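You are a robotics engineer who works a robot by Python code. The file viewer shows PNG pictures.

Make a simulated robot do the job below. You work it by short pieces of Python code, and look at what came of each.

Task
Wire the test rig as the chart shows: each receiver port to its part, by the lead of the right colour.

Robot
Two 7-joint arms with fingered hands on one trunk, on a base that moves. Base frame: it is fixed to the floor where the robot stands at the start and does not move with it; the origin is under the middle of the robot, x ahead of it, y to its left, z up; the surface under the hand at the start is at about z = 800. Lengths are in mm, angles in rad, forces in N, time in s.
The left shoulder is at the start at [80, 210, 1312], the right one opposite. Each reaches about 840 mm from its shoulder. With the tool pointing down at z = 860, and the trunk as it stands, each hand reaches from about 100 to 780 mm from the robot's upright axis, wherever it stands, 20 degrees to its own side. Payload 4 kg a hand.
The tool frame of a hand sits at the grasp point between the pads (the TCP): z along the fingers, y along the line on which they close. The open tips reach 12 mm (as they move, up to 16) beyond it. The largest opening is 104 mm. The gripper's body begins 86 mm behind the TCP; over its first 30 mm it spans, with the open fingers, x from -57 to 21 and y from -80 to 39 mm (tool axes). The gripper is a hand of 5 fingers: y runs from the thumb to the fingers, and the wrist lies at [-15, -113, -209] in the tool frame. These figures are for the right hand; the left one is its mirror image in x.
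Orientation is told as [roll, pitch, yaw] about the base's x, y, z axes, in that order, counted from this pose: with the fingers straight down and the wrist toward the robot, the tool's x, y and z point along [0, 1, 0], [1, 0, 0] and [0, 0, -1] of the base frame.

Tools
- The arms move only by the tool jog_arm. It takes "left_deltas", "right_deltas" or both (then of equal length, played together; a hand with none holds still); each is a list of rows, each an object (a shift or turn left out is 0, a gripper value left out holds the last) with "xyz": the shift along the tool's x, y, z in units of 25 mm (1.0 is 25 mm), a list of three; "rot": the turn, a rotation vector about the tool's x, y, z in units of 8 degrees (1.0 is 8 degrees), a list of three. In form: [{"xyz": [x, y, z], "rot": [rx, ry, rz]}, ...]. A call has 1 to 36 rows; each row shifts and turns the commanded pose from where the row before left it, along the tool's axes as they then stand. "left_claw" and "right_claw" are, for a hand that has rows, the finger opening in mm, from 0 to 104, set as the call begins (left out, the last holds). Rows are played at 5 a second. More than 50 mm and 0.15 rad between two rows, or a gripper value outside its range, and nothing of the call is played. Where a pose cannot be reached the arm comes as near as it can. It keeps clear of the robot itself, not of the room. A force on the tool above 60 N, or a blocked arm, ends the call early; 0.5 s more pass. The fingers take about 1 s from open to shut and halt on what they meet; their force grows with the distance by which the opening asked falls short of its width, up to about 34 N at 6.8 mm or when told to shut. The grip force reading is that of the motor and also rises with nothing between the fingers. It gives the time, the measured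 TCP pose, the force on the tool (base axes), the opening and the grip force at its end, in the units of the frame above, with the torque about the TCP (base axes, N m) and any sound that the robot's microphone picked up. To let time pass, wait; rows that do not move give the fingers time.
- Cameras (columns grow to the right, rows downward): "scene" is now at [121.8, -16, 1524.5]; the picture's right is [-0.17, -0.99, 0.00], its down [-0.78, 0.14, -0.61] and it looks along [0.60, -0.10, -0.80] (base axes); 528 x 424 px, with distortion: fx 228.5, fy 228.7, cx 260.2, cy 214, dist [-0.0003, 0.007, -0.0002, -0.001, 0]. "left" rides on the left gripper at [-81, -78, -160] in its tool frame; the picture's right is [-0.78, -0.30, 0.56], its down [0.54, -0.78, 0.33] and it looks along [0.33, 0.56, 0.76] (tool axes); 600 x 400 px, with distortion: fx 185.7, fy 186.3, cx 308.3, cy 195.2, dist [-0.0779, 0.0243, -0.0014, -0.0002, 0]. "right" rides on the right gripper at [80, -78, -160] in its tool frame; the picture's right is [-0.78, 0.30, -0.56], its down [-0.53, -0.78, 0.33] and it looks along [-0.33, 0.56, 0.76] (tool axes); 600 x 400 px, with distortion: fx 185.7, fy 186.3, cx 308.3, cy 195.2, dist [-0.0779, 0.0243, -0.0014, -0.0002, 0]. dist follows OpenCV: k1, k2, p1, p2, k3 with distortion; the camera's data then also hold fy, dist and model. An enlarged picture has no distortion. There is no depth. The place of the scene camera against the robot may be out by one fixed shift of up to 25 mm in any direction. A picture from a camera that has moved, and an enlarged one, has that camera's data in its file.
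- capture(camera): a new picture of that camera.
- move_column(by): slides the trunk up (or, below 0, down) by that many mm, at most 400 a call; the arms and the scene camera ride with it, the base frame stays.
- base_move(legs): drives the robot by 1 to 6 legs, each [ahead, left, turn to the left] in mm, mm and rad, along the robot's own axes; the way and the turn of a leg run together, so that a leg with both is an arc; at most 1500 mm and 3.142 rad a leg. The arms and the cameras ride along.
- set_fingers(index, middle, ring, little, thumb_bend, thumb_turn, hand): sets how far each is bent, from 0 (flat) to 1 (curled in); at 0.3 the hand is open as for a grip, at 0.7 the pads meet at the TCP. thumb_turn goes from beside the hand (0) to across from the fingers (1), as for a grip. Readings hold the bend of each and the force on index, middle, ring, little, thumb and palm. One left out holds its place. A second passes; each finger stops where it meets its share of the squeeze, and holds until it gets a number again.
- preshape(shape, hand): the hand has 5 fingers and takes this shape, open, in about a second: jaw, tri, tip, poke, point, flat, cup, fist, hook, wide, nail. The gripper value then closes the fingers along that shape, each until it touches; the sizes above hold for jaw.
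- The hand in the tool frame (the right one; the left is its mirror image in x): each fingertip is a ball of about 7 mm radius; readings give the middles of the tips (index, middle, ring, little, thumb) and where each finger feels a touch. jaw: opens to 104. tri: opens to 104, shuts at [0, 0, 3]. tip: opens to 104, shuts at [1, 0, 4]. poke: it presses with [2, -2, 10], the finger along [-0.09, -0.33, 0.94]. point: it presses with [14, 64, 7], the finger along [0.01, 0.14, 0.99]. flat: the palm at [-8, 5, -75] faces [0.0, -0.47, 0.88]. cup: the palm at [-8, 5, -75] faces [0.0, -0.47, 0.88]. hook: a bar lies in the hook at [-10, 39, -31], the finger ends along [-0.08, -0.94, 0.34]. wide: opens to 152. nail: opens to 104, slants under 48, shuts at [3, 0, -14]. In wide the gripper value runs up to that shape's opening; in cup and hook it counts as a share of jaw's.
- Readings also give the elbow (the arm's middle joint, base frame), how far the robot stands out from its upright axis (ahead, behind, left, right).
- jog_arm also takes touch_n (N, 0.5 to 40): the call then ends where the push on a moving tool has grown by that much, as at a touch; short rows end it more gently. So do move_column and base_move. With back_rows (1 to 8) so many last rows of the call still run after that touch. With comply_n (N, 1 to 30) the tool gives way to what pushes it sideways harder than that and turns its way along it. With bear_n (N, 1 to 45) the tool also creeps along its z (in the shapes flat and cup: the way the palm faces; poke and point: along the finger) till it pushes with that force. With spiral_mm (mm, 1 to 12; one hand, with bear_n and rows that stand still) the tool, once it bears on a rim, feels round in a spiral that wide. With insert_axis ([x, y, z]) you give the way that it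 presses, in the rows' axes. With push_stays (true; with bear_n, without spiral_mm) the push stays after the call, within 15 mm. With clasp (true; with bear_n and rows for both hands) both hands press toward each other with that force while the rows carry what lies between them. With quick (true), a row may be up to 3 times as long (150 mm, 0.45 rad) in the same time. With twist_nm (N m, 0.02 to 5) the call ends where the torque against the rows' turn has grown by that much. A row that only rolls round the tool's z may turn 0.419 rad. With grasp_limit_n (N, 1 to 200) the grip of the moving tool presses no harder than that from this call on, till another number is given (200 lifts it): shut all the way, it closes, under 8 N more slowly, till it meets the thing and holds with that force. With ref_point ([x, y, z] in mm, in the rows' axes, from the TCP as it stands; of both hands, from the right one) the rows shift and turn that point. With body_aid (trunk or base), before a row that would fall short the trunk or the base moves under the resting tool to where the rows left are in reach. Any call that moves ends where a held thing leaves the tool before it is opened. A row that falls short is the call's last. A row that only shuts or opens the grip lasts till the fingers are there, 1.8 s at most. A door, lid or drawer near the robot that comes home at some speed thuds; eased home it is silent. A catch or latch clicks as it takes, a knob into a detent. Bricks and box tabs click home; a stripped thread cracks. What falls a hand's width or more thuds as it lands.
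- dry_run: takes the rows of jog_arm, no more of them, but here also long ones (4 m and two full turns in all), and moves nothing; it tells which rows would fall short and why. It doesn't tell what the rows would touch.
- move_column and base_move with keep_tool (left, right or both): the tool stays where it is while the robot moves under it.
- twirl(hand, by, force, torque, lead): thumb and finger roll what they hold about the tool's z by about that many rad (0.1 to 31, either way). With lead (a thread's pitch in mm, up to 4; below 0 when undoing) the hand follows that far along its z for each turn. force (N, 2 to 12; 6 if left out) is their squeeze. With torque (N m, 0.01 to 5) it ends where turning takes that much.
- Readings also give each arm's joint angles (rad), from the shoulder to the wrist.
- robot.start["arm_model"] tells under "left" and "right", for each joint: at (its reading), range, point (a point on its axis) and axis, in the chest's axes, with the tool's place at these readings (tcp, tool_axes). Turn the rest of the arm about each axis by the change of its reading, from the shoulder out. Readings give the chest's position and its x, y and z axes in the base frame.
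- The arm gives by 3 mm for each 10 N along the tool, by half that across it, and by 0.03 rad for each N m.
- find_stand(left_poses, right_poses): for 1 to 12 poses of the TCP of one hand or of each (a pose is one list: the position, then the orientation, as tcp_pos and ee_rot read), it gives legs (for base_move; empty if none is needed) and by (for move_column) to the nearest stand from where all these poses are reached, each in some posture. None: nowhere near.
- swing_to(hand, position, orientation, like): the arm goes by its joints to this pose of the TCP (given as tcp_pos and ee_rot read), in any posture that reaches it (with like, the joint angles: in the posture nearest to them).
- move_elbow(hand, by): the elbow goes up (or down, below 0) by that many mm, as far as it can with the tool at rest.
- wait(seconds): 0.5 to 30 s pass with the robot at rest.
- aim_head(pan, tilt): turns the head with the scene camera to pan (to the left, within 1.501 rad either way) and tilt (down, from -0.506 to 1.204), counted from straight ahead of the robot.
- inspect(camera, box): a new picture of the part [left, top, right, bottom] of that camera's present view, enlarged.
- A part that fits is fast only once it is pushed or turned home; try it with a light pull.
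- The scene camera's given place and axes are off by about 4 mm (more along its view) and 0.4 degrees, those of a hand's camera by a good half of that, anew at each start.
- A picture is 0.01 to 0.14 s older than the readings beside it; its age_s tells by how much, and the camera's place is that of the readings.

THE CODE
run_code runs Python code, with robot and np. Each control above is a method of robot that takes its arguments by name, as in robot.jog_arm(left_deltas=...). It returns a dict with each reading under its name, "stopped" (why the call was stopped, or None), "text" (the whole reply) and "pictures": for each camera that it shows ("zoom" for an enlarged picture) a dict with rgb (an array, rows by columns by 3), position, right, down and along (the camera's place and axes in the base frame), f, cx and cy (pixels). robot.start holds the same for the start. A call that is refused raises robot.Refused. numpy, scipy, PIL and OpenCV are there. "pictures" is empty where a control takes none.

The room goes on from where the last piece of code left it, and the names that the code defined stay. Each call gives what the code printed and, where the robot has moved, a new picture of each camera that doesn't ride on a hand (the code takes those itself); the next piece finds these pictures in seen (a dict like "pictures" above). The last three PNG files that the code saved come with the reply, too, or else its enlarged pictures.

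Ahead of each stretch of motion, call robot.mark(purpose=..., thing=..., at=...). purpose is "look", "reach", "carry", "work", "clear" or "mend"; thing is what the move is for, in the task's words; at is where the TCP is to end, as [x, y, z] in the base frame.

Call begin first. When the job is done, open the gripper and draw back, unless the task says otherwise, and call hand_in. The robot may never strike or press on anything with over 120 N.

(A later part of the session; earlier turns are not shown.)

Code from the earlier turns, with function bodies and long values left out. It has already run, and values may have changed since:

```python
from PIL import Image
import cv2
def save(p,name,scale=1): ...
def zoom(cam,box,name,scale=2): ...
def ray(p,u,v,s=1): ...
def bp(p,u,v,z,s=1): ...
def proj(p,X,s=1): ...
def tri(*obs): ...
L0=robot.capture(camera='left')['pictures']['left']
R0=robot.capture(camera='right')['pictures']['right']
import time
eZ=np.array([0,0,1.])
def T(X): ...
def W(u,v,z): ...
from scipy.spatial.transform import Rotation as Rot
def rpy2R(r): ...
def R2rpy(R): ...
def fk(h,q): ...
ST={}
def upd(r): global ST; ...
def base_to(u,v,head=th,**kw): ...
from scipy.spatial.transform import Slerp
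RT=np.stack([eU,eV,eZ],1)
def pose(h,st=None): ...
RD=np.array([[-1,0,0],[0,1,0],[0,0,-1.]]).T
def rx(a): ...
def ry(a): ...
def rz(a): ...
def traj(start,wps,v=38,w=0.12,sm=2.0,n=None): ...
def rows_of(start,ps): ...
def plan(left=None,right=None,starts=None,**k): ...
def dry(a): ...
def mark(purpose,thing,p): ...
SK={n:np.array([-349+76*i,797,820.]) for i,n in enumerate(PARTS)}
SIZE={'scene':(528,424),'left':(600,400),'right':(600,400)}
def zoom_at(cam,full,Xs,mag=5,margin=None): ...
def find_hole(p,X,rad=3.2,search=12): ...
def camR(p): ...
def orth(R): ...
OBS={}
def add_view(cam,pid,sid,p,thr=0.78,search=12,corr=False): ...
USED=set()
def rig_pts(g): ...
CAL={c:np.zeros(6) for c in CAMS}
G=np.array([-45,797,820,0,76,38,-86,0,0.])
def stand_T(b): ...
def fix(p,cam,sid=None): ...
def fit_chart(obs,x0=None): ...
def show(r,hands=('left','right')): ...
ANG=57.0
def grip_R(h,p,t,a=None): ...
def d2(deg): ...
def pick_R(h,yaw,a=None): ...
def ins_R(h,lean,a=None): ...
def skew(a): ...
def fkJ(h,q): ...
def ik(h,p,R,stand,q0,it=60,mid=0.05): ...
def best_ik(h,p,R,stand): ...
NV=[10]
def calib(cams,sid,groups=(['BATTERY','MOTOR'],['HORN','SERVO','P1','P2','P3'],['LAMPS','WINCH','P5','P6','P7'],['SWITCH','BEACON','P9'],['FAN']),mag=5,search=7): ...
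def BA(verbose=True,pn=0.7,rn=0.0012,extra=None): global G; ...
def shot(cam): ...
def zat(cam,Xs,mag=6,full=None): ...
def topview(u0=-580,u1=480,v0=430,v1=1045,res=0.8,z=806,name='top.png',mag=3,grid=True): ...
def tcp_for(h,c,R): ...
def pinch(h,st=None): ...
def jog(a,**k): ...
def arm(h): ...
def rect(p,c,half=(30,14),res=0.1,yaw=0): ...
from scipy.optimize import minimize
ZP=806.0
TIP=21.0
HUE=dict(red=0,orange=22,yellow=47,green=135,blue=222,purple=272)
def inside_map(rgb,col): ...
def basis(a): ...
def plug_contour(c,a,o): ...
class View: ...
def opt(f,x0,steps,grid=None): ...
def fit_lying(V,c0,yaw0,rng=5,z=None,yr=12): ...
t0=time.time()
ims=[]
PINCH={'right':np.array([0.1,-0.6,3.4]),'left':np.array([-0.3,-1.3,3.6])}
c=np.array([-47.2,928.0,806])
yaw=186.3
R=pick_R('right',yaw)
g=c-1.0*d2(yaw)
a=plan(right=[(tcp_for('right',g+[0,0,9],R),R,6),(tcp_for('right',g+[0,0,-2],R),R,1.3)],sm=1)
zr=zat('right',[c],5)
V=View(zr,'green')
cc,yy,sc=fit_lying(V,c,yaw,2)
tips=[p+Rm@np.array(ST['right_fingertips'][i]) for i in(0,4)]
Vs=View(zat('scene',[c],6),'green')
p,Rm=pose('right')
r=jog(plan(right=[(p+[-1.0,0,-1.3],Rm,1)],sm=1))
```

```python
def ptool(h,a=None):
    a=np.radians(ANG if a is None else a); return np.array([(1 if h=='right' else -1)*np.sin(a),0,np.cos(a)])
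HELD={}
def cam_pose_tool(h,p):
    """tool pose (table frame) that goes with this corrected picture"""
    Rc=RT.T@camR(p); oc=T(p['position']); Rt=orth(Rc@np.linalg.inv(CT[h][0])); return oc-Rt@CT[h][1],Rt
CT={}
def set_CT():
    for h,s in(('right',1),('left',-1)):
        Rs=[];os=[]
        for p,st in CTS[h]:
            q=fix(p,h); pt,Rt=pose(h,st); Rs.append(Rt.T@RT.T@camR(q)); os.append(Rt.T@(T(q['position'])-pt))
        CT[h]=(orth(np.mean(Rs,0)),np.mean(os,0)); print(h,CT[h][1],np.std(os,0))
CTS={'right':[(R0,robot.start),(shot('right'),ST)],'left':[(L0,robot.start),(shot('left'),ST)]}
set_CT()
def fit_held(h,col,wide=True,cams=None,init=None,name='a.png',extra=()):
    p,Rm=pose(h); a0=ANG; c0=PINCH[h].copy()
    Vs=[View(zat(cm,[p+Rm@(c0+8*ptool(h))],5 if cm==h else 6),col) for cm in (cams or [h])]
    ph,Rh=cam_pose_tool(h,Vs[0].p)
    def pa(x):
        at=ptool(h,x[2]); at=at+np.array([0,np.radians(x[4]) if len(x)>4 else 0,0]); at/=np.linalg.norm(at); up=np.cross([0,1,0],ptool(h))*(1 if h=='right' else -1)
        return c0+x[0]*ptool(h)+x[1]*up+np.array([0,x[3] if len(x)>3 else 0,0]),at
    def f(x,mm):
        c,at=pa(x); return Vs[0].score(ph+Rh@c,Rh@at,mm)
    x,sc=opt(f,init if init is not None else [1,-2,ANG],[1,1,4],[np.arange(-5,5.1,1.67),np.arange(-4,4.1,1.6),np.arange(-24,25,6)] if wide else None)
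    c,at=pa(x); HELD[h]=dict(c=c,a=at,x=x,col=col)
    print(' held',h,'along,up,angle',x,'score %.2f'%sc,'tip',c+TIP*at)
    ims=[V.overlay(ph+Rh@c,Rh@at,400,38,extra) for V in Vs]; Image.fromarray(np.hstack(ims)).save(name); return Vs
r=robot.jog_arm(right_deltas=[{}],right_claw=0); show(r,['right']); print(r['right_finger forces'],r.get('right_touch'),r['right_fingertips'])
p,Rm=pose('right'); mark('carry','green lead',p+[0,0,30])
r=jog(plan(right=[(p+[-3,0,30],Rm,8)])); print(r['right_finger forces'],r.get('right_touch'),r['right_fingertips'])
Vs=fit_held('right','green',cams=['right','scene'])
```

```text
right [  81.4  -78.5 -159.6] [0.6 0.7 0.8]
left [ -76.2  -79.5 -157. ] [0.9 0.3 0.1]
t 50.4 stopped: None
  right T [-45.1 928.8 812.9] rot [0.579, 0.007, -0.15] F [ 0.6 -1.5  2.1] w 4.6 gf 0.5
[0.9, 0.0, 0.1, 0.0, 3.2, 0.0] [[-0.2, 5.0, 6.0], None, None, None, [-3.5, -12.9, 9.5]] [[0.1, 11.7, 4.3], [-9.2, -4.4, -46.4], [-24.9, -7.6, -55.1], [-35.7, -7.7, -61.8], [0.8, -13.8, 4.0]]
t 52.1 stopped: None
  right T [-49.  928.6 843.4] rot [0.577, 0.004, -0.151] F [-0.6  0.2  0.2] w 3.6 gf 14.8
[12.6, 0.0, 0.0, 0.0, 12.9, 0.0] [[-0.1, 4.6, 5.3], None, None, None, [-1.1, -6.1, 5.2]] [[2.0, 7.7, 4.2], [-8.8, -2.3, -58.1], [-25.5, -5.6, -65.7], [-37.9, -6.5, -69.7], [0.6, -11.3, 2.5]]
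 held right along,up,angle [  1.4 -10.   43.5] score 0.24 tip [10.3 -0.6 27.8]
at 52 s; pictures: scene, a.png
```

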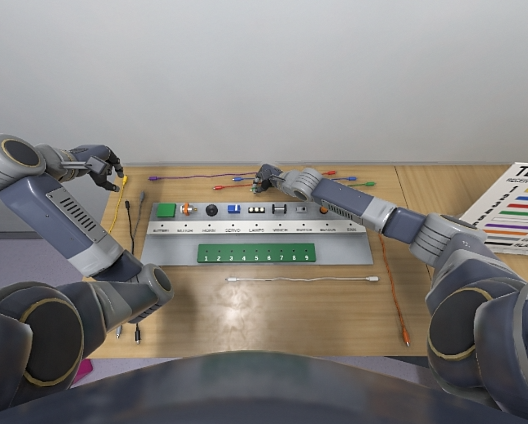

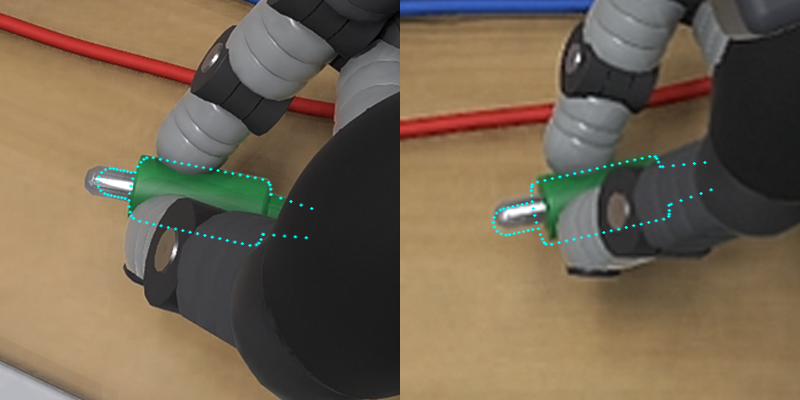

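```python
def held_frame(h):
    a=ptool(h); up=np.cross([0,1,0],a)*(1 if h=='right' else -1); return a,up
def fit_held(h,col,wide=True,cams=None,init=None,name='a.png',extra=(),size=400):
    p,Rm=pose(h); a0,up=held_frame(h); tc=ST.get(h+'_touch'); ey=np.array([0,1.,0])
    c0=(np.array(tc[0])+np.array(tc[4]))/2 if tc and tc[0] and tc[4] else PINCH[h]
    Vs=[View(zat(cm,[p+Rm@(c0+6*a0)],5 if cm==h else 6),col) for cm in (cams or [h])]
    ph,Rh=cam_pose_tool(h,Vs[0].p)
    def pa(x):
        at=a0+np.tan(np.radians(x[2]))*up+np.radians(x[4])*ey; at/=np.linalg.norm(at)
        return c0+x[0]*at+x[1]*up+x[3]*ey,at
    def f(x,mm):
        c,at=pa(x); s=Vs[0].score(ph+Rh@c,Rh@at,mm)
        for i,V in enumerate(Vs[1:]): s+=0.7*V.score(ph+Rh@c+OFFB[i]@x[5+2*i:7+2*i],Rh@at,mm)-0.004*np.sum(x[5+2*i:7+2*i]**2)
        return s-0.004*((x[1]+0.5)**2+x[3]**2/0.7+(x[4]/3)**2)
    OFFB=[(RT.T@camR(V.p))[:,:2] for V in Vs[1:]]; n=2*len(OFFB)
    x0=np.r_[init if init is not None else [1,-0.5,0,0,0],np.zeros(n)]
    grid=[np.arange(-5,5.1,1.67),[0],np.arange(-30,31,6),[-1.3,0,1.3],[0]]+[[0]]*n if wide else None
    x,sc=opt(f,x0,[1,1,4,1,3]+[1]*n,grid)
    for _ in range(2):
        s=minimize(lambda y:-f(y,0.25),x,method='Nelder-Mead',options=dict(initial_simplex=np.vstack([x,x+np.diag([.4,.6,3,.3,1.5]+[.5]*n)]),maxfev=500,xatol=.02,fatol=1e-5)); x=s.x
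    c,at=pa(x); HELD[h]=dict(c=c,a=at,x=x[:5],col=col)
    print(' held',h,'along,up,pivot,y,yaw',x,'score %.2f'%-s.fun,'tip',c+TIP*at)
    ims=[V.overlay(ph+Rh@c+(OFFB[i-1]@x[3+2*i:5+2*i] if i else 0),Rh@at,size,32,extra) for i,V in enumerate(Vs)]; Image.fromarray(np.hstack(ims)).save(name); return Vs
print(held_frame('right'))
Vs=fit_held('right','green',cams=['right','scene','left'])
```

```text
(array([0.8, 0. , 0.5]), array([ 0.5,  0. , -0.8]))
 held right along,up,pivot,y,yaw [-0.2 -1.4 -4.9 -2.7 -3.7  0.2  0.8  1.1 -0. ] score 0.50 tip [15.  -4.8 19.2]
at 52 s; pictures: a.png
```

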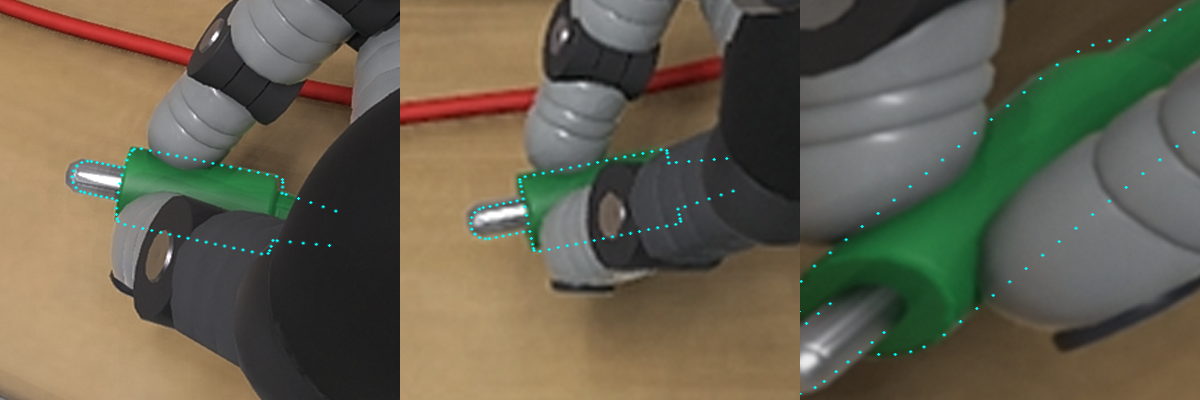

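```python
def align(a,b):
    a=a/np.linalg.norm(a);b=b/np.linalg.norm(b); k=np.cross(a,b); s=np.linalg.norm(k)
    return np.eye(3) if s<1e-9 else Rot.from_rotvec(k/s*np.arctan2(s,a@b)).as_matrix()
def over(h,sock,lean,gap,R=None):
    H=HELD[h]; R=ins_R(h,lean) if R is None else R; R=align(R@H['a'],-eZ)@R
    return SK[sock]+[0,0,gap]-R@(H['c']+TIP*H['a']),R
def slerp(Ra,Rb,t): return Slerp([0,1],Rot.from_matrix([Ra,Rb]))(t).as_matrix()
p,Rm=pose('right'); tg,Ri=over('right','P4',-90,12)
a=plan(right=[((-225,912,880),Rm,30),((-170,790,930),slerp(Rm,Ri,0.55),30),(tg+[0,0,30],Ri,30),(tg,Ri,12)],w=0.13); print(len(a['right_deltas']),tg); dry(a)
```

```text
26 [-86.9 706.3 858.7]
every row is in reach
right fingertips at the last pose, as now bent (base frame): [[709.0, -90.0, 853.0], [664.0, -91.0, 899.0], [668.0, -95.0, 916.0], [670.0, -99.0, 928.0], [705.0, -108.0, 854.0]]
at 52 s; pictures: scene
```

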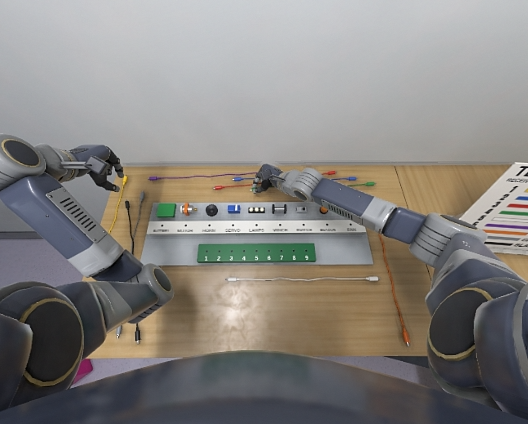

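```python
mark('carry','green lead to port 4',tg)
r=jog(a); arm('right'); print(r['right_finger forces'],r.get('right_touch'),r['right_fingertips'])
Vs=fit_held('right','green',cams=['right','scene'],extra=[SK['P4']],size=500)
save(shot('right'),'r.png',1.5)
save(zat('scene',[[-20,800,850]],2),'b.png',2)
```

```text
t 56.5 stopped: stopped in row 19 (right hand): the held thing left the tool; the commanded pose is now the measured one
  right T [-151.2  772.8  917.1] rot [-0.402, -0.303, 0.808] F [ 0.1 -0.4 -0.7] w 0.1 gf 17.3
  right q [0.25, 0.89, -2.02, 1.81, -0.25, -1.07, 1.02] elbow [ 250.7  707.9 1114.7]
[0.1, 0.0, 0.1, 0.0, 0.1, 0.0] None [[0.4, 6.6, 4.5], [-8.6, -2.9, -46.5], [-25.1, -7.4, -55.7], [-35.4, -9.1, -61.9], [1.4, -7.3, 3.3]]
 held right along,up,pivot,y,yaw [ -2.9  -0.1 -21.6   0.7   3.3   0.1   0. ] score 0.09 tip [10.5  1.1 18.2]
at 61 s; pictures: scene, a.png, r.png, b.png
```

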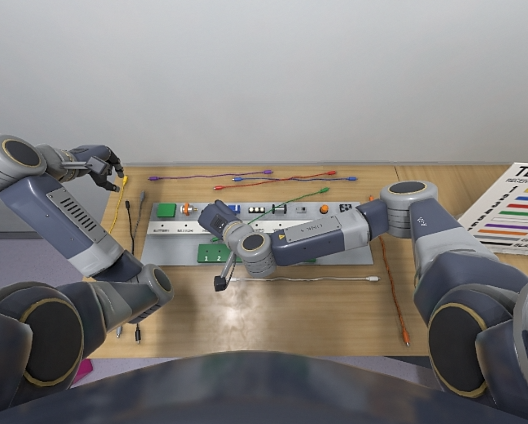

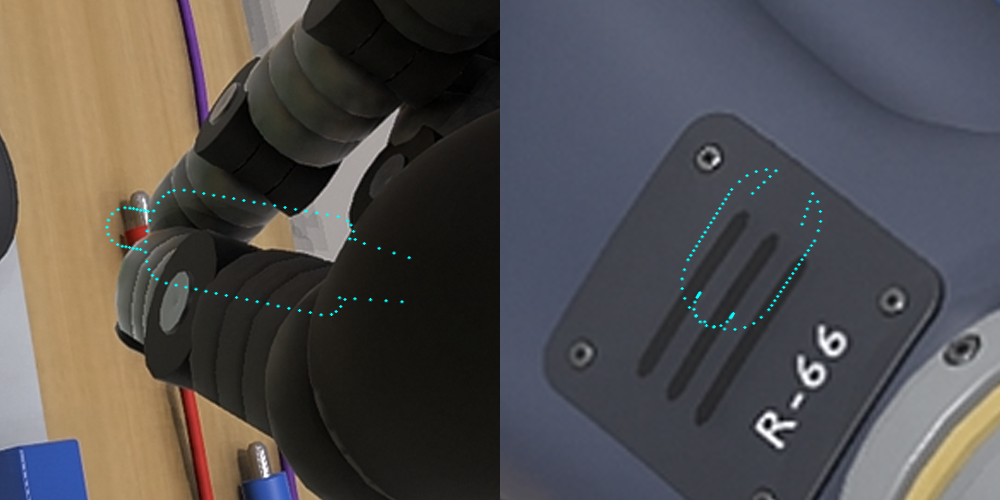

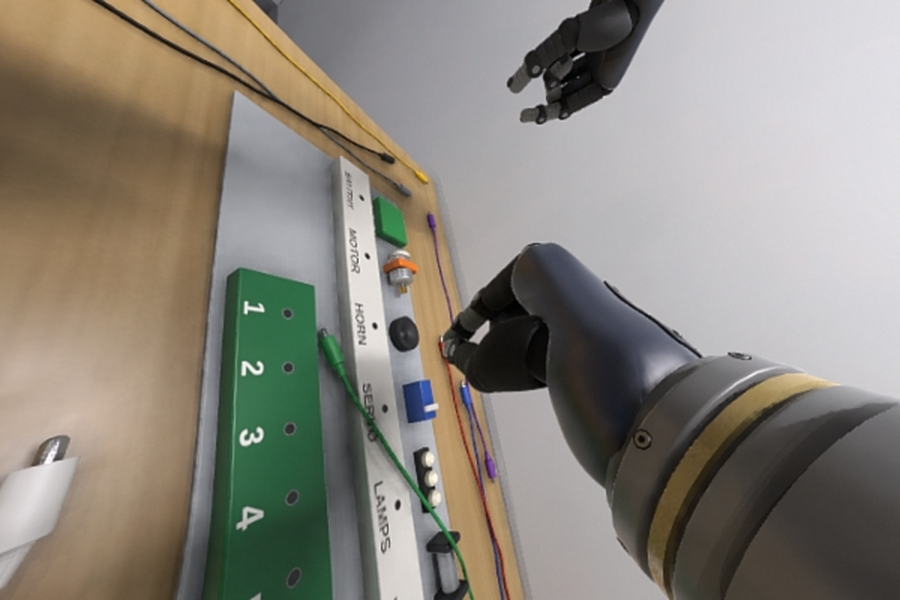

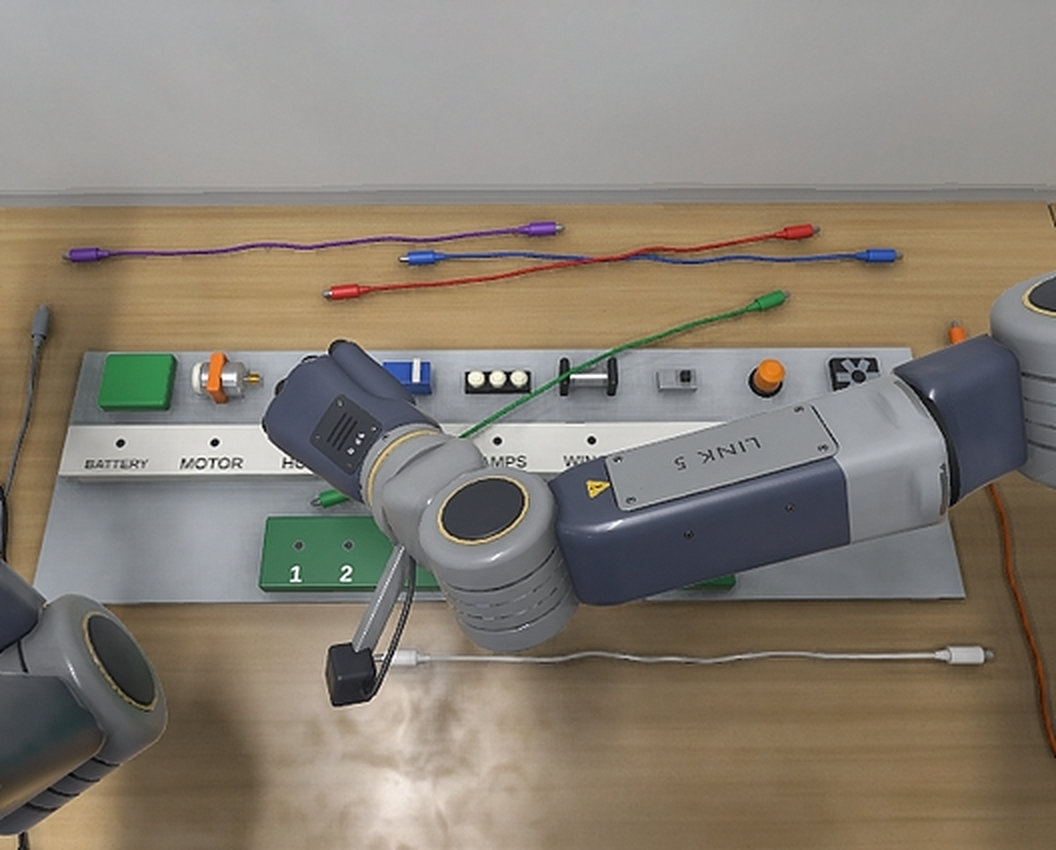

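```python
pl,Rl=pose('left')
za=zat('right',[pl+Rl@np.array([0,0,-30])],4); save(za,'a.png',2)
zb=zat('right',[[-175,755,812]],3); save(zb,'b.png',1.5)
pr,Rr=pose('right'); zc=zat('left',[pr+Rr@np.array([0,0,-20])],3); save(zc,'c.png',1.5)
print(ST['left_fingertips'],ST['left_bend'],ST['right_bend'])
```

```text
[[-0.2, 18.7, 4.3], [8.8, -3.9, -46.7], [25.1, -7.8, -55.5], [35.3, -8.1, -61.9], [-0.6, -21.3, 2.9]] [0.6, 0.93, 0.95, 0.96, 0.61, 1.0] [0.69, 0.93, 0.95, 0.96, 0.7, 1.0]
at 61 s; pictures: a.png, b.png, c.png
```

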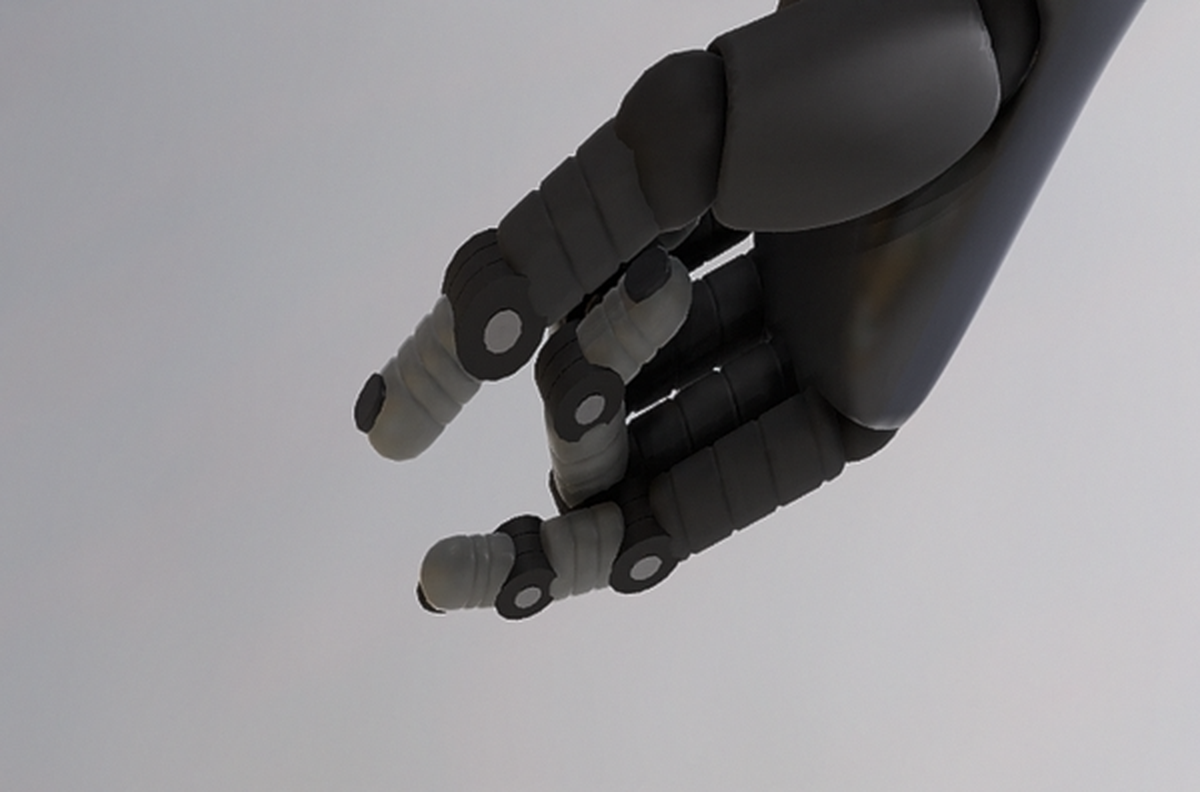

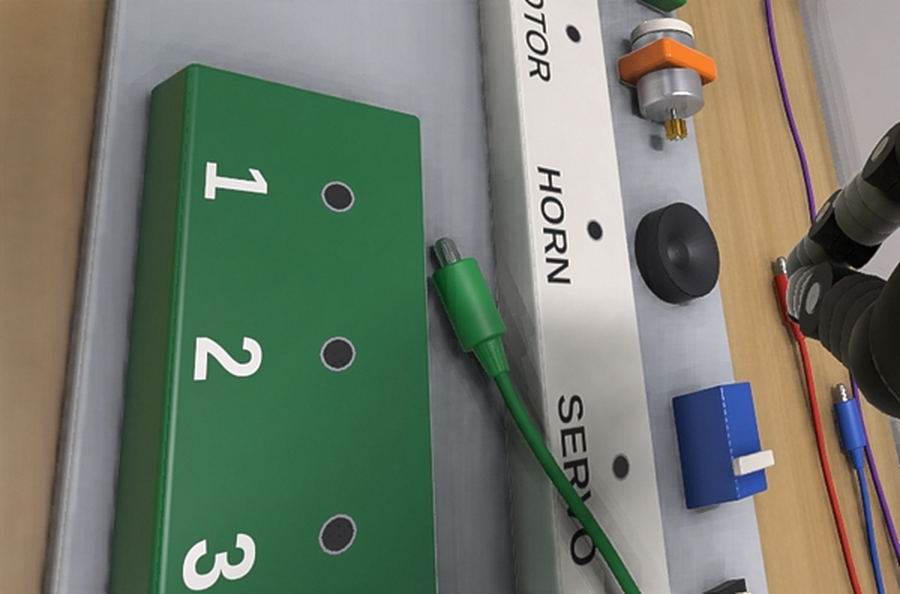

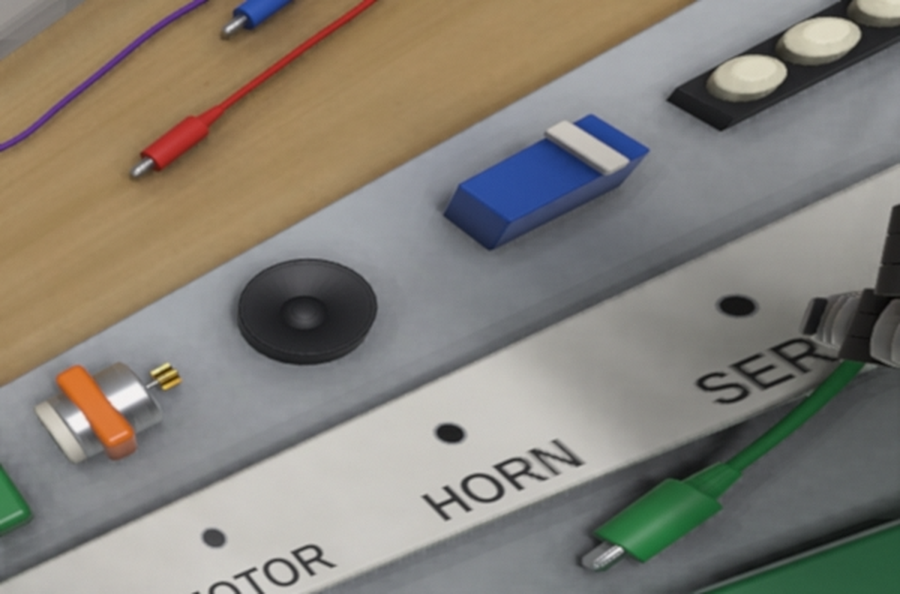

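```python
mark('mend','green lead',pose('left')[0])
r=robot.preshape(shape='nail',hand='left'); upd(r); print(r['left_fingertips'],r['left_bend'],r['left_grip_width'])
r=robot.jog_arm(left_deltas=[{}],left_claw=22); upd(r); print(r['left_fingertips'],r['left_bend'],r['left_grip_width'])
pl,Rl=pose('left')
za=zat('right',[pl+Rl@np.array([0,0,-30])],4); save(za,'a.png',1.5)
zb=zat('left',[pl+Rl@np.array([0,0,-10])],4); save(zb,'b.png',1.5)
zc=zat('scene',[pl+Rl@np.array([0,0,-10])],6); save(zc,'c.png',1.5)
```

```text
[[-0.2, 54.0, 3.8], [8.8, -3.9, -46.7], [25.1, -7.8, -55.5], [35.3, -8.1, -61.9], [0.1, -58.7, 2.1]] [0.32, 0.93, 0.95, 0.96, 0.33, 0.98] 95.1
[[-3.6, 18.0, -13.6], [8.8, -3.9, -46.7], [25.6, -6.5, -54.9], [35.3, -8.1, -61.9], [-1.6, -18.5, -15.4]] [0.72, 0.93, 0.95, 0.96, 0.5, 1.0] 22.7
at 64 s; pictures: scene, a.png, b.png, c.png
```

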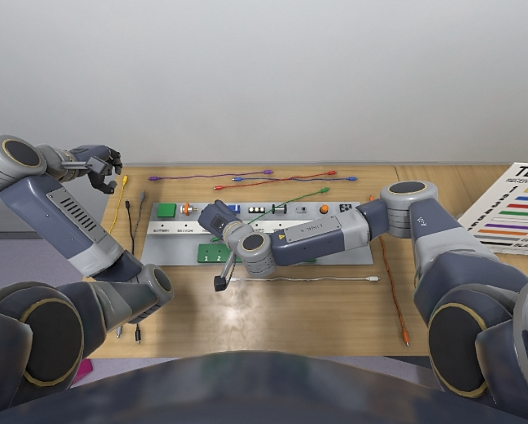

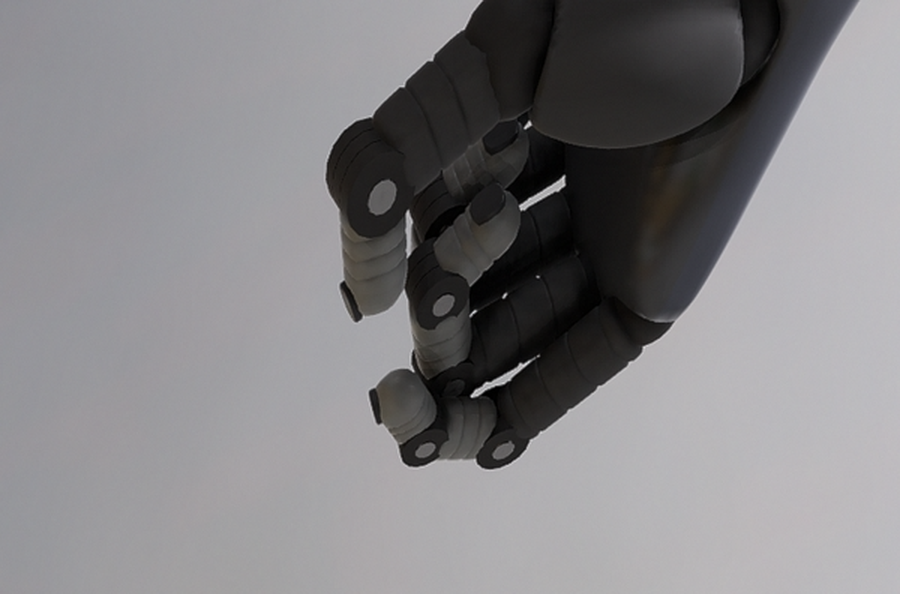

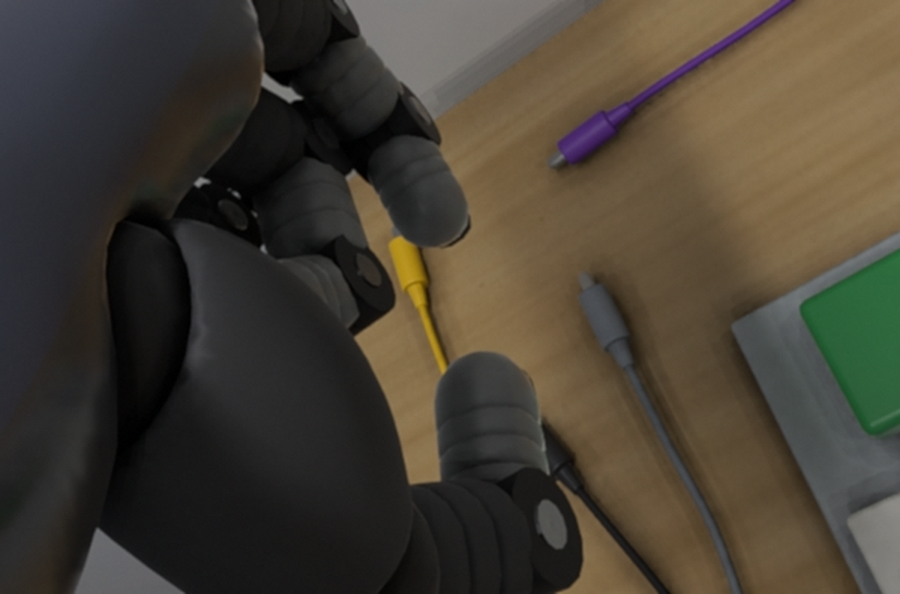

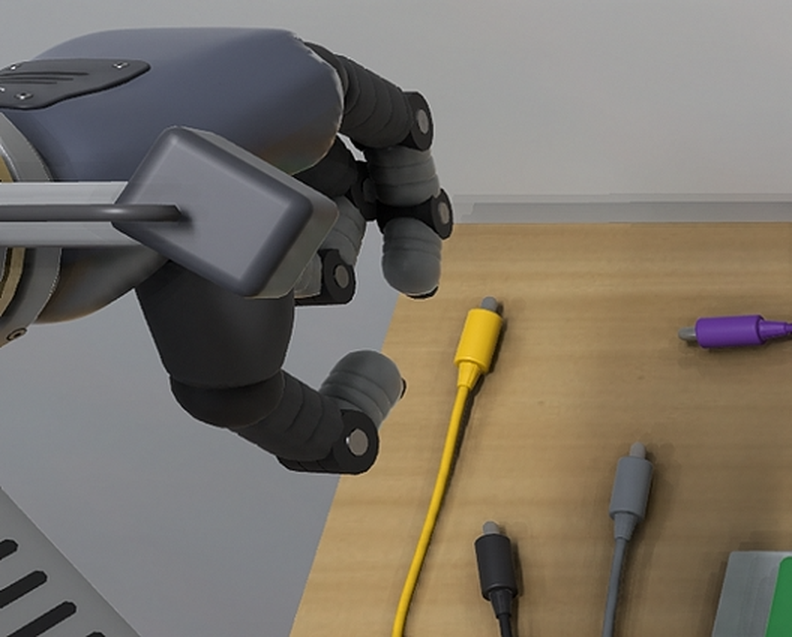

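```python
def blob_guess(col,c0,rad=45):
    p=zat('scene',[c0],6); res=0.5; g=np.arange(-rad,rad,res); U,Vv=np.meshgrid(g,g)
    q=proj(p,(np.array(c0)+np.stack([U,Vv,0*U],-1).reshape(-1,3))@RT.T).reshape(U.shape+(2,)).astype(np.float32)
    F=cv2.remap(inside_map(p['rgb'],col).astype(np.float32),q[...,0],q[...,1],cv2.INTER_LINEAR); best=(-1e9,)
    k=np.arange(-30,30.1,res); KU,KV=np.meshgrid(k,k)
    for yaw in range(0,360,10):
        a=d2(yaw); s=KU*a[0]+KV*a[1]; t=np.abs(-KU*a[1]+KV*a[0])
        ins=((np.abs(s)<12)&(t<6))|((s<-12)&(s>-28)&(t<2.5)); out=(~ins)&(s>-22)&(s<22)&(t<10)
        K=(ins/ins.sum()-0.8*out/out.sum()).astype(np.float32); m=cv2.filter2D(F,-1,K,borderType=cv2.BORDER_CONSTANT); _,v,_,(x,y)=cv2.minMaxLoc(m)
        if v>best[0]: best=(v,np.array(c0)+[g[x],g[y],0],yaw)
    return p,best[1],best[2]
def locate(col,c0,yaw=None,name='a.png',rad=45):
    c0=np.array([c0[0],c0[1],c0[2] if len(c0)>2 else ZP],float)
    if yaw is None: p,c0,yaw=blob_guess(col,c0,rad); rng=1.7
    else: p=zat('scene',[c0],6); rng=5
    V=View(p,col); c,y,sc=fit_lying(V,c0,yaw,rng,z=c0[2],yr=6 if rng<2 else 12); print(' ',col,'at',c,'yaw %.1f score %.2f'%(y,sc))
    if name: Image.fromarray(V.overlay(c,d2(y),260,60)).save(name)
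    return c,y
ZP=806.8
c,yaw=locate('green',(190,940))
R=pick_R('left',yaw); tg=tcp_for('left',c+[0,0,22],R)
Rw=pick_R('right',180)
a=plan(right=[((-100,740,985),slerp(pose('right')[1],Rw,0.2)),((330,700,960),Rw)]); dry(a)
b=plan(left=[((-100,900,980),slerp(RD,R,0.7)),(tg+[-15,-5,50],R),(tg,R,18)]); dry(b); print(len(a['right_deltas']),len(b['left_deltas']))
```

```text
green at [195.1 939.7 806.8] yaw 22.5 score 0.47
every row is in reach
right fingertips at the last pose, as now bent (base frame): [[599.0, -496.0, 957.0], [580.0, -535.0, 1005.0], [573.0, -552.0, 1000.0], [568.0, -564.0, 998.0], [591.0, -498.0, 958.0]]
left hand would fall short: row 19 (row 19: the arm would meet the other arm; short by 8.0 mm and 0.0 rad; the last pose is in reach with the trunk moved by -100.0 mm; with body_aid the robot looks for a place from which the rows are in reach)
left fingertips at the last pose, as now bent (base frame): [[875.0, -419.0, 846.0], [850.0, -394.0, 867.0], [844.0, -377.0, 865.0], [842.0, -364.0, 865.0], [838.0, -423.0, 846.0]]
16 21
at 64 s; pictures: scene, a.png
```

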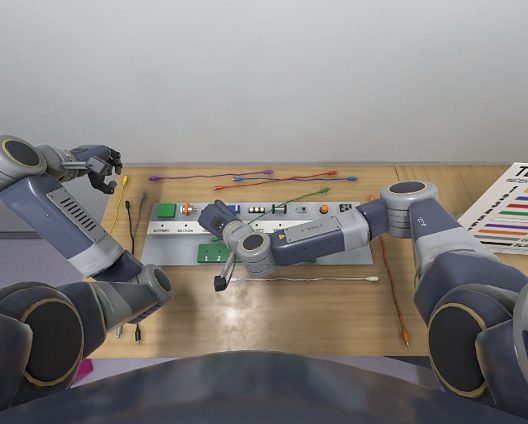

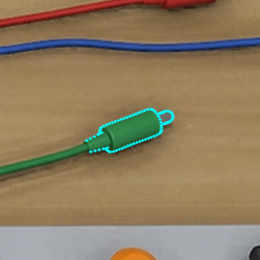

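```python
def both(al,ar,dl=0,dr=0):
    L=[{}]*dl+al['left_deltas']; Rr=[{}]*dr+ar['right_deltas']; n=max(len(L),len(Rr))
    return dict(left_deltas=L+[{}]*(n-len(L)),right_deltas=Rr+[{}]*(n-len(Rr)))
def dry(a,quiet=False):
    r=robot.dry_run(**a); t=[l for l in r['text'].split('\n') if 'fingertips' not in l]; ok='every row is in reach' in r['text']
    if not(ok and quiet): print(' dry:',' | '.join(t)[:700])
    return ok
mark('mend','green lead',tg)
r=robot.preshape(shape='tip',hand='left'); upd(r)
ab=both(b,a,dl=2)
if dry(ab):
    r=jog(ab,left_claw=24,right_claw=24); arm('left'); arm('right'); print(r['left_fingertips'])
    V=View(zat('left',[c],5),'green'); c2,y2,sc=fit_lying(V,c,yaw,3.4); print(c2,y2,sc,pinch('left'))
    Image.fromarray(V.overlay(c2,d2(y2),400,45)).save('a.png')
```

```text
dry: every row is in reach
t 70.8 stopped: None
  left T [193.3 938.2 832.6] rot [-0.573, 0.005, 0.137] F [0.4 0.5 0.7] w 23.6 gf 0.0
  right T [330.7 699.3 959.3] rot [0.582, -0.001, -0.259] F [ 0.3 -0.   1. ] w 26.0 gf 0.2
  left q [-0.79, 0.71, -0.24, 0.63, -0.59, -0.78, 1.93] elbow [-119.4  612.3 1058. ]
  right q [1.84, 1.72, -2.43, 1.78, -0.04, 0.52, 1.86] elbow [ 455.9  391.7 1357.1]
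[[-0.3, 19.0, 4.1], [8.8, -3.9, -46.7], [25.6, -6.5, -54.9], [36.7, -8.0, -61.1], [0.7, -20.0, 2.6]]
[199.1 940.  806.8] 23.08927306294703 0.2880949638379451 [195.8 937.8 829.7]
at 71 s; pictures: scene, a.png
```

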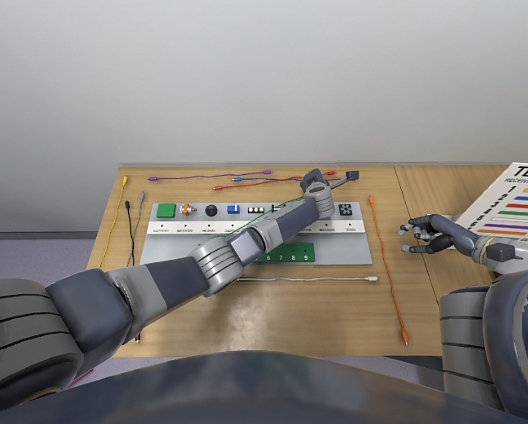

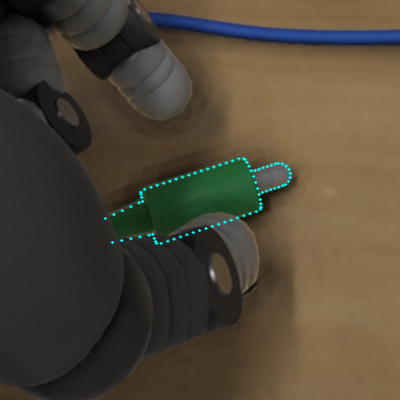

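```python
def calib(cams,sid=2,mag=4,search=6,maxn=8):
    out={}
    for cam in cams:
        full=shot(cam); ff=fix(full,cam); NV[0]+=1; pid=cam[0]+str(NV[0]); w,h=SIZE[cam]; todo=[]
        for n,X in SK.items():
            d=W(*X)-ff['position']; d/=np.linalg.norm(d)
            if n in USED or d@ff['along']<0.5 or d[2]>-0.3: continue
            uv=proj(ff,W(*X))[0]
            if 12<uv[0]<w-12 and 12<uv[1]<h-12: todo.append(n)
        k=0
        while todo and k<maxn:
            z=zoom_at(cam,ff,[SK[todo[0]]],mag); add_view(cam,pid,sid,z,search=search,corr=True); k+=1
            todo=[n for n in todo[1:] if n not in OBS[pid]['pts']]
        out[pid]=list(OBS[pid]['pts']) if pid in OBS else 0
    print('calib',out)
calib(['left','right'])
BA(); set_CT()
V=View(zat('left',[c],5),'green'); c2,y2,sc=fit_lying(V,c2,yaw,1.7); print(c2,y2,sc,pinch('left'))
for k in [k for k in OBS if OBS[k]['cam']=='left' and OBS[k]['pts']]:
    e=OBS[k]; R=e['R']@cv2.Rodrigues(CAL['left'][:3])[0]; o=e['o']+e['R']@CAL['left'][3:]; d=[]
    for n,v in e['pts'].items():
        m=np.mean(v,0); dd=R@[m[0],m[1],1]; d.append(T(o+dd*(G[2]-o[2])/dd[2])-SK[n])
    print(k,len(d),np.mean(d,0),np.std(d,0))
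Image.fromarray(V.overlay(c2,d2(y2),200,45)).save('a.png')
```

```text
calib {'l20': 0, 'r21': ['BATTERY', 'MOTOR', 'HORN', 'SERVO', 'P1', 'P2', 'P3', 'LAMPS', 'WINCH', 'SWITCH', 'P4', 'P5', 'P6', 'P7', 'BEACON', 'FAN', 'P9']}
rms 0.32 rig [-45.124, 798.288, 822.704, 0.002] +- [1.13, 1.53, 1.07]
scene [-1.3 -1.4  1.1] [ 2.7 -7.6 -7.8] +- [1.3 0.9 1.1] [1.3 1.7 1.3]
left [2.3 0.7 2.5] [0.1 4.8 1.6] +- [1.2 1.1 1.2] [1.1 1.6 1.3]
right [ 2.  -2.3  1.1] [-0.1  1.1 -0.7] +- [0.9 1.  1.1] [1.2 1.3 1.2]
right [  80.7  -78.5 -159.4] [0.6 0.7 0.8]
left [ -76.8  -79.5 -156.9] [0.9 0.3 0.1]
[199.6 940.4 806.8] 22.95300484388827 0.28652457933383274 [195.8 937.8 829.7]
l0 1 [1.  0.8 0. ] [0. 0. 0.]
l2 12 [ 0.9 -0.1  0. ] [0.1 0.2 0. ]
l3 16 [ 0.2 -0.1  0. ] [0.1 0.  0. ]
l12 16 [ 0.1  0.2 -0. ] [0.1 0.2 0. ]
l15 7 [-2.3  0.2 -0. ] [0.2 0.1 0. ]
l18 3 [-0.2 -0.2  0. ] [0.1 0.1 0. ]
at 71 s; pictures: a.png
```

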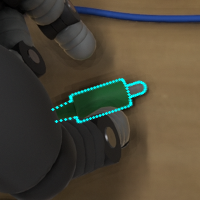

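```python
def marked(p,pts,name,scale=1.5):
    im=cv2.resize(p['rgb'],None,fx=scale,fy=scale,interpolation=cv2.INTER_CUBIC)
    for X in pts:
        d=W(*X)-p['position']
        if d@p['along']/np.linalg.norm(d)>0.4:
            q=proj(p,W(*X),scale)[0]; cv2.drawMarker(im,(int(round(q[0])),int(round(q[1]))),(255,0,255),0,7,1)
    Image.fromarray(im).save(name)
fl=fix(shot('left'),'left'); marked(fl,SK.values(),'a.png')
print(fl['position'],ST['left_tcp_pos'])
for cam in ('scene','right'):
    try:
        V=View(zat(cam,[c],6),'green'); c3,y3,sc=fit_lying(V,c,yaw,3.4); print(cam,c3,y3,sc)
        p,Rm=pose('left'); Image.fromarray(V.overlay(c3,d2(y3),300,45,[p+Rm@np.array(ST['left_fingertips'][i]) for i in (0,4)])).save(cam+'.png')
    except Exception as e: print(cam,e)
```

```text
[ 778.2 -418.5 1006.6] [857.7, -426.5, 832.6]
scene [206.3 939.8 806.8] 57.98597022124761 0.06703563666080414
right [198.2 937.  806.8] 28.956986944529547 0.1852304778482758
at 71 s; pictures: a.png, scene.png, right.png
```

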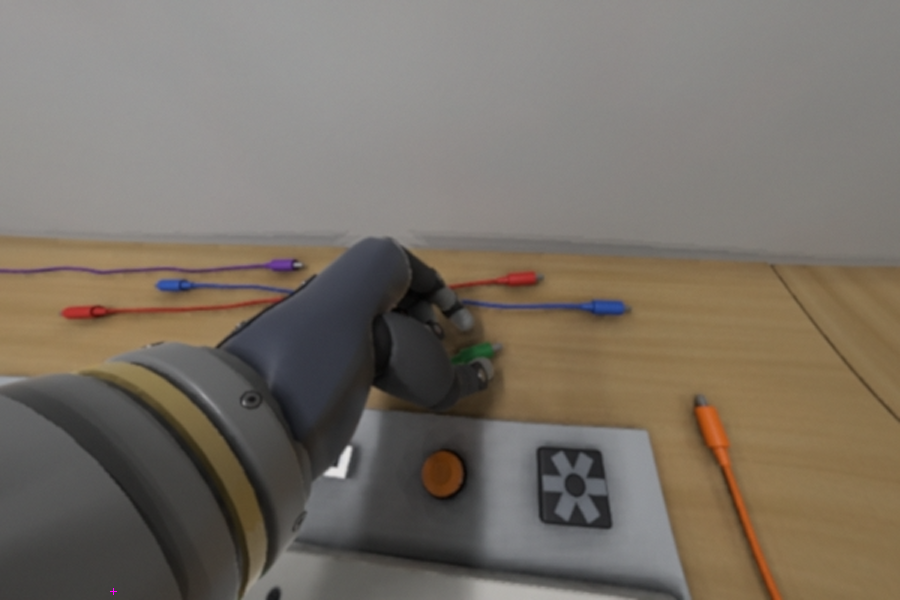

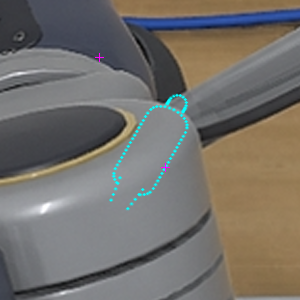

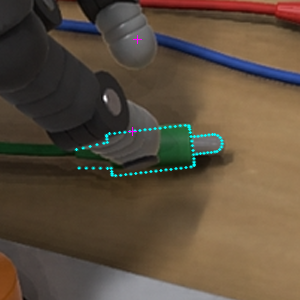

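```python
PINCH={'right':np.array([0.2,-0.8,3.7]),'left':np.array([-0.2,-0.8,3.7])}
def grip_info(h):
    tc=ST.get(h+'_touch'); tp=np.array(ST[h+'_fingertips']); a0,up=held_frame(h)
    s=' grip %s: w %.1f f %s sep %.1f'%(h,ST[h+'_grip_width'],ST[h+'_finger forces'],np.linalg.norm(tp[0]-tp[4]))
    if tc:
        for i,n in((0,'idx'),(4,'thb')):
            if tc[i]: d=np.array(tc[i])-tp[i]; s+=' | %s tip%s al %.1f dn %.1f y %.1f ang %.0f'%(n,tp[i],d@a0,-d@up,d[1],np.degrees(np.arctan2(-d@up,abs(d[1]))))
        for i in (1,2,3):
            if tc[i]: s+=' | finger%d touch %s'%(i,tc[i])
    print(s)
h='left'; c=np.array([199.3,940.2,ZP]); yaw=23; R=pick_R(h,yaw); g=c-1.0*d2(yaw); g[2]=812.0
mark('mend','green lead',tcp_for(h,g,R))
r=jog(plan(left=[(tcp_for(h,g+[0,0,7],R),R,8),(tcp_for(h,g,R),R,4)],sm=1))
dn=(pose(h)[1].T@-eZ).tolist()
r=jog(dict(left_deltas=[{}]*3),bear_n=3,insert_axis=dn); print(pinch(h)); grip_info(h)
r=jog(dict(left_deltas=[{}]*7),left_claw=0,grasp_limit_n=5,bear_n=3,insert_axis=dn); print(pinch(h)); grip_info(h)
V=View(zat('left',[c],5),'green'); c2,y2,sc=fit_lying(V,c,yaw,1.7); print(c2,y2,sc)
Image.fromarray(V.overlay(c2,d2(y2),400,35)).save('a.png')
```

```text
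t 72.1 stopped: None
  left T [196.6 940.6 813.7] rot [-0.575, -0.003, 0.134] F [ 0.3 -0.  -0.1] w 23.6 gf 0.1
t 73.2 stopped: None
  left T [196.3 941.4 812.5] rot [-0.577, -0.004, 0.135] F [-0.3 -0.8  2.9] w 23.7 gf 0.0
[198.7 941.5 809.5]
 grip left: w 23.7 f [0.0, 0.0, 0.1, 0.0, 2.9, 0.0] sep 39.0 | thb tip[  0.7 -20.    2.6] al 0.6 dn 9.6 y -1.7 ang 80
t 75.7 stopped: None
  left T [195.9 941.4 812. ] rot [-0.576, -0.001, 0.141] F [-0.4  0.2  2.4] w 7.6 gf 5.2
[198.2 941.5 809. ]
 grip left: w 7.6 f [5.8, 0.0, 0.1, 0.0, 6.1, 0.1] sep 22.0 | idx tip[-0.8 10.   4.3] al -0.8 dn 1.5 y -4.5 ang 18 | thb tip[ -1.4 -11.9   2.8] al 0.3 dn 3.2 y 4.3 ang 36
[198.9 937.9 806.8] 23.129904062388633 0.24622302448526695
at 76 s; pictures: scene, a.png
```

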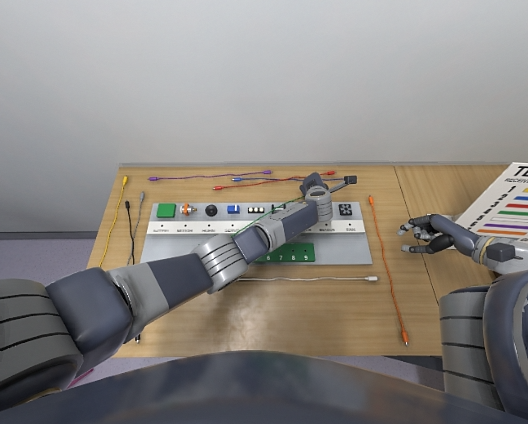

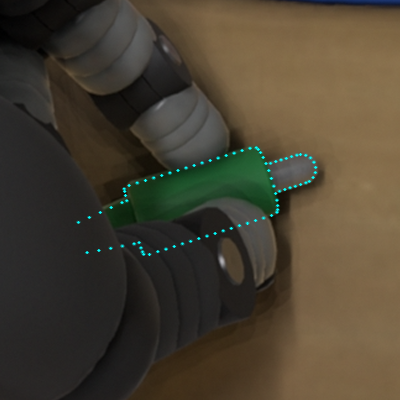

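```python
p,Rm=pose(h); mark('mend','green lead',p+[0,0,60])
r=jog(plan(left=[(p+[0,0,10],Rm,5),(p+[-6,-4,60],Rm,14)],sm=1.5)); grip_info(h)
Vs=fit_held(h,'green',cams=['left','right'])
```

```text
t 77.8 stopped: None
  left T [191.5 936.4 871.7] rot [-0.576, -0.001, 0.141] F [-0.1  0.1  0.1] w 6.9 gf 2.6
 grip left: w 6.9 f [3.1, 0.0, 0.1, 0.0, 3.1, 0.0] sep 22.0 | idx tip[-0.8 10.   4.3] al 0.3 dn 1.4 y -4.6 ang 17 | thb tip[ -1.4 -11.9   2.8] al -0.6 dn 2.6 y 5.8 ang 24
 held left along,up,pivot,y,yaw [-1.3 -2.3 -3.9 -1.9  2.  -1.9  1.5] score 0.31 tip [-14.4  -1.5  18.9]
at 78 s; pictures: scene, a.png
```

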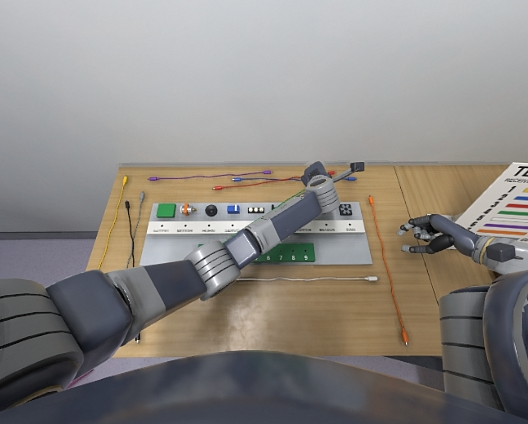

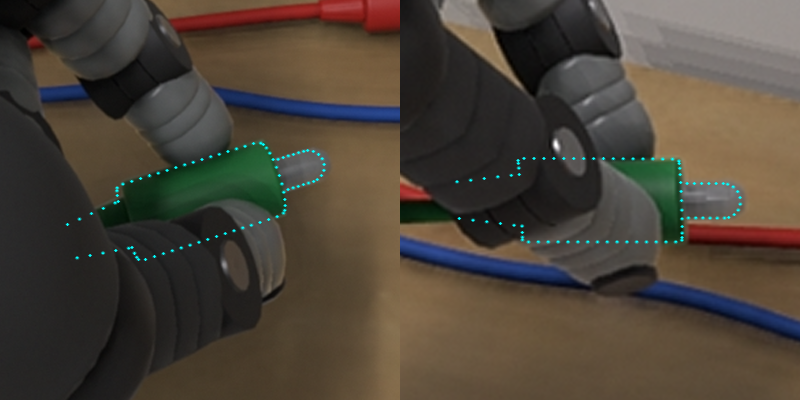

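```python
def pitched(h,yaw,el):
    """pick orientation with the pin raised by el degrees"""
    p=d2(yaw)*np.cos(np.radians(el))+eZ*np.sin(np.radians(el)); return grip_R(h,p,d2(yaw+(90 if h=='right' else -90)))
V=View(zat('right',[[-175,755,812]],6),'green'); Vs_=View(zat('scene',[[-175,755,812]],6),'green')
p,Rm=pose(h)
for yaw,el,e in [(0,50,(-100,765,1270)),(-20,50,(-100,765,1270)),(0,70,(-90,770,1270)),(-20,70,(-90,770,1270))]:
    Re=pitched(h,yaw,el)
    a=plan(left=[((110,890,1030),slerp(Rm,Re,0.45),30),((-40,800,1170),Re,25),(e,Re,15)]); print(yaw,el,len(a['left_deltas'])); dry(a)
    print(best_ik(h,e,Re,(-38,400,1295))[0])
Image.fromarray(np.hstack([V.overlay(np.array([-175,755,812.]),d2(200),300,45),Vs_.overlay(np.array([-175,755,812.]),d2(200),300,45)])).save('a.png')
```

```text
0 50 26
 dry: every row is in reach
0.18247537979414163
-20 50 26
 dry: every row is in reach
0.47885602733174526
0 70 25
 dry: every row is in reach
0.24706877122127047
-20 70 25
 dry: every row is in reach
0.5160237970104715
at 78 s; pictures: scene, a.png
```

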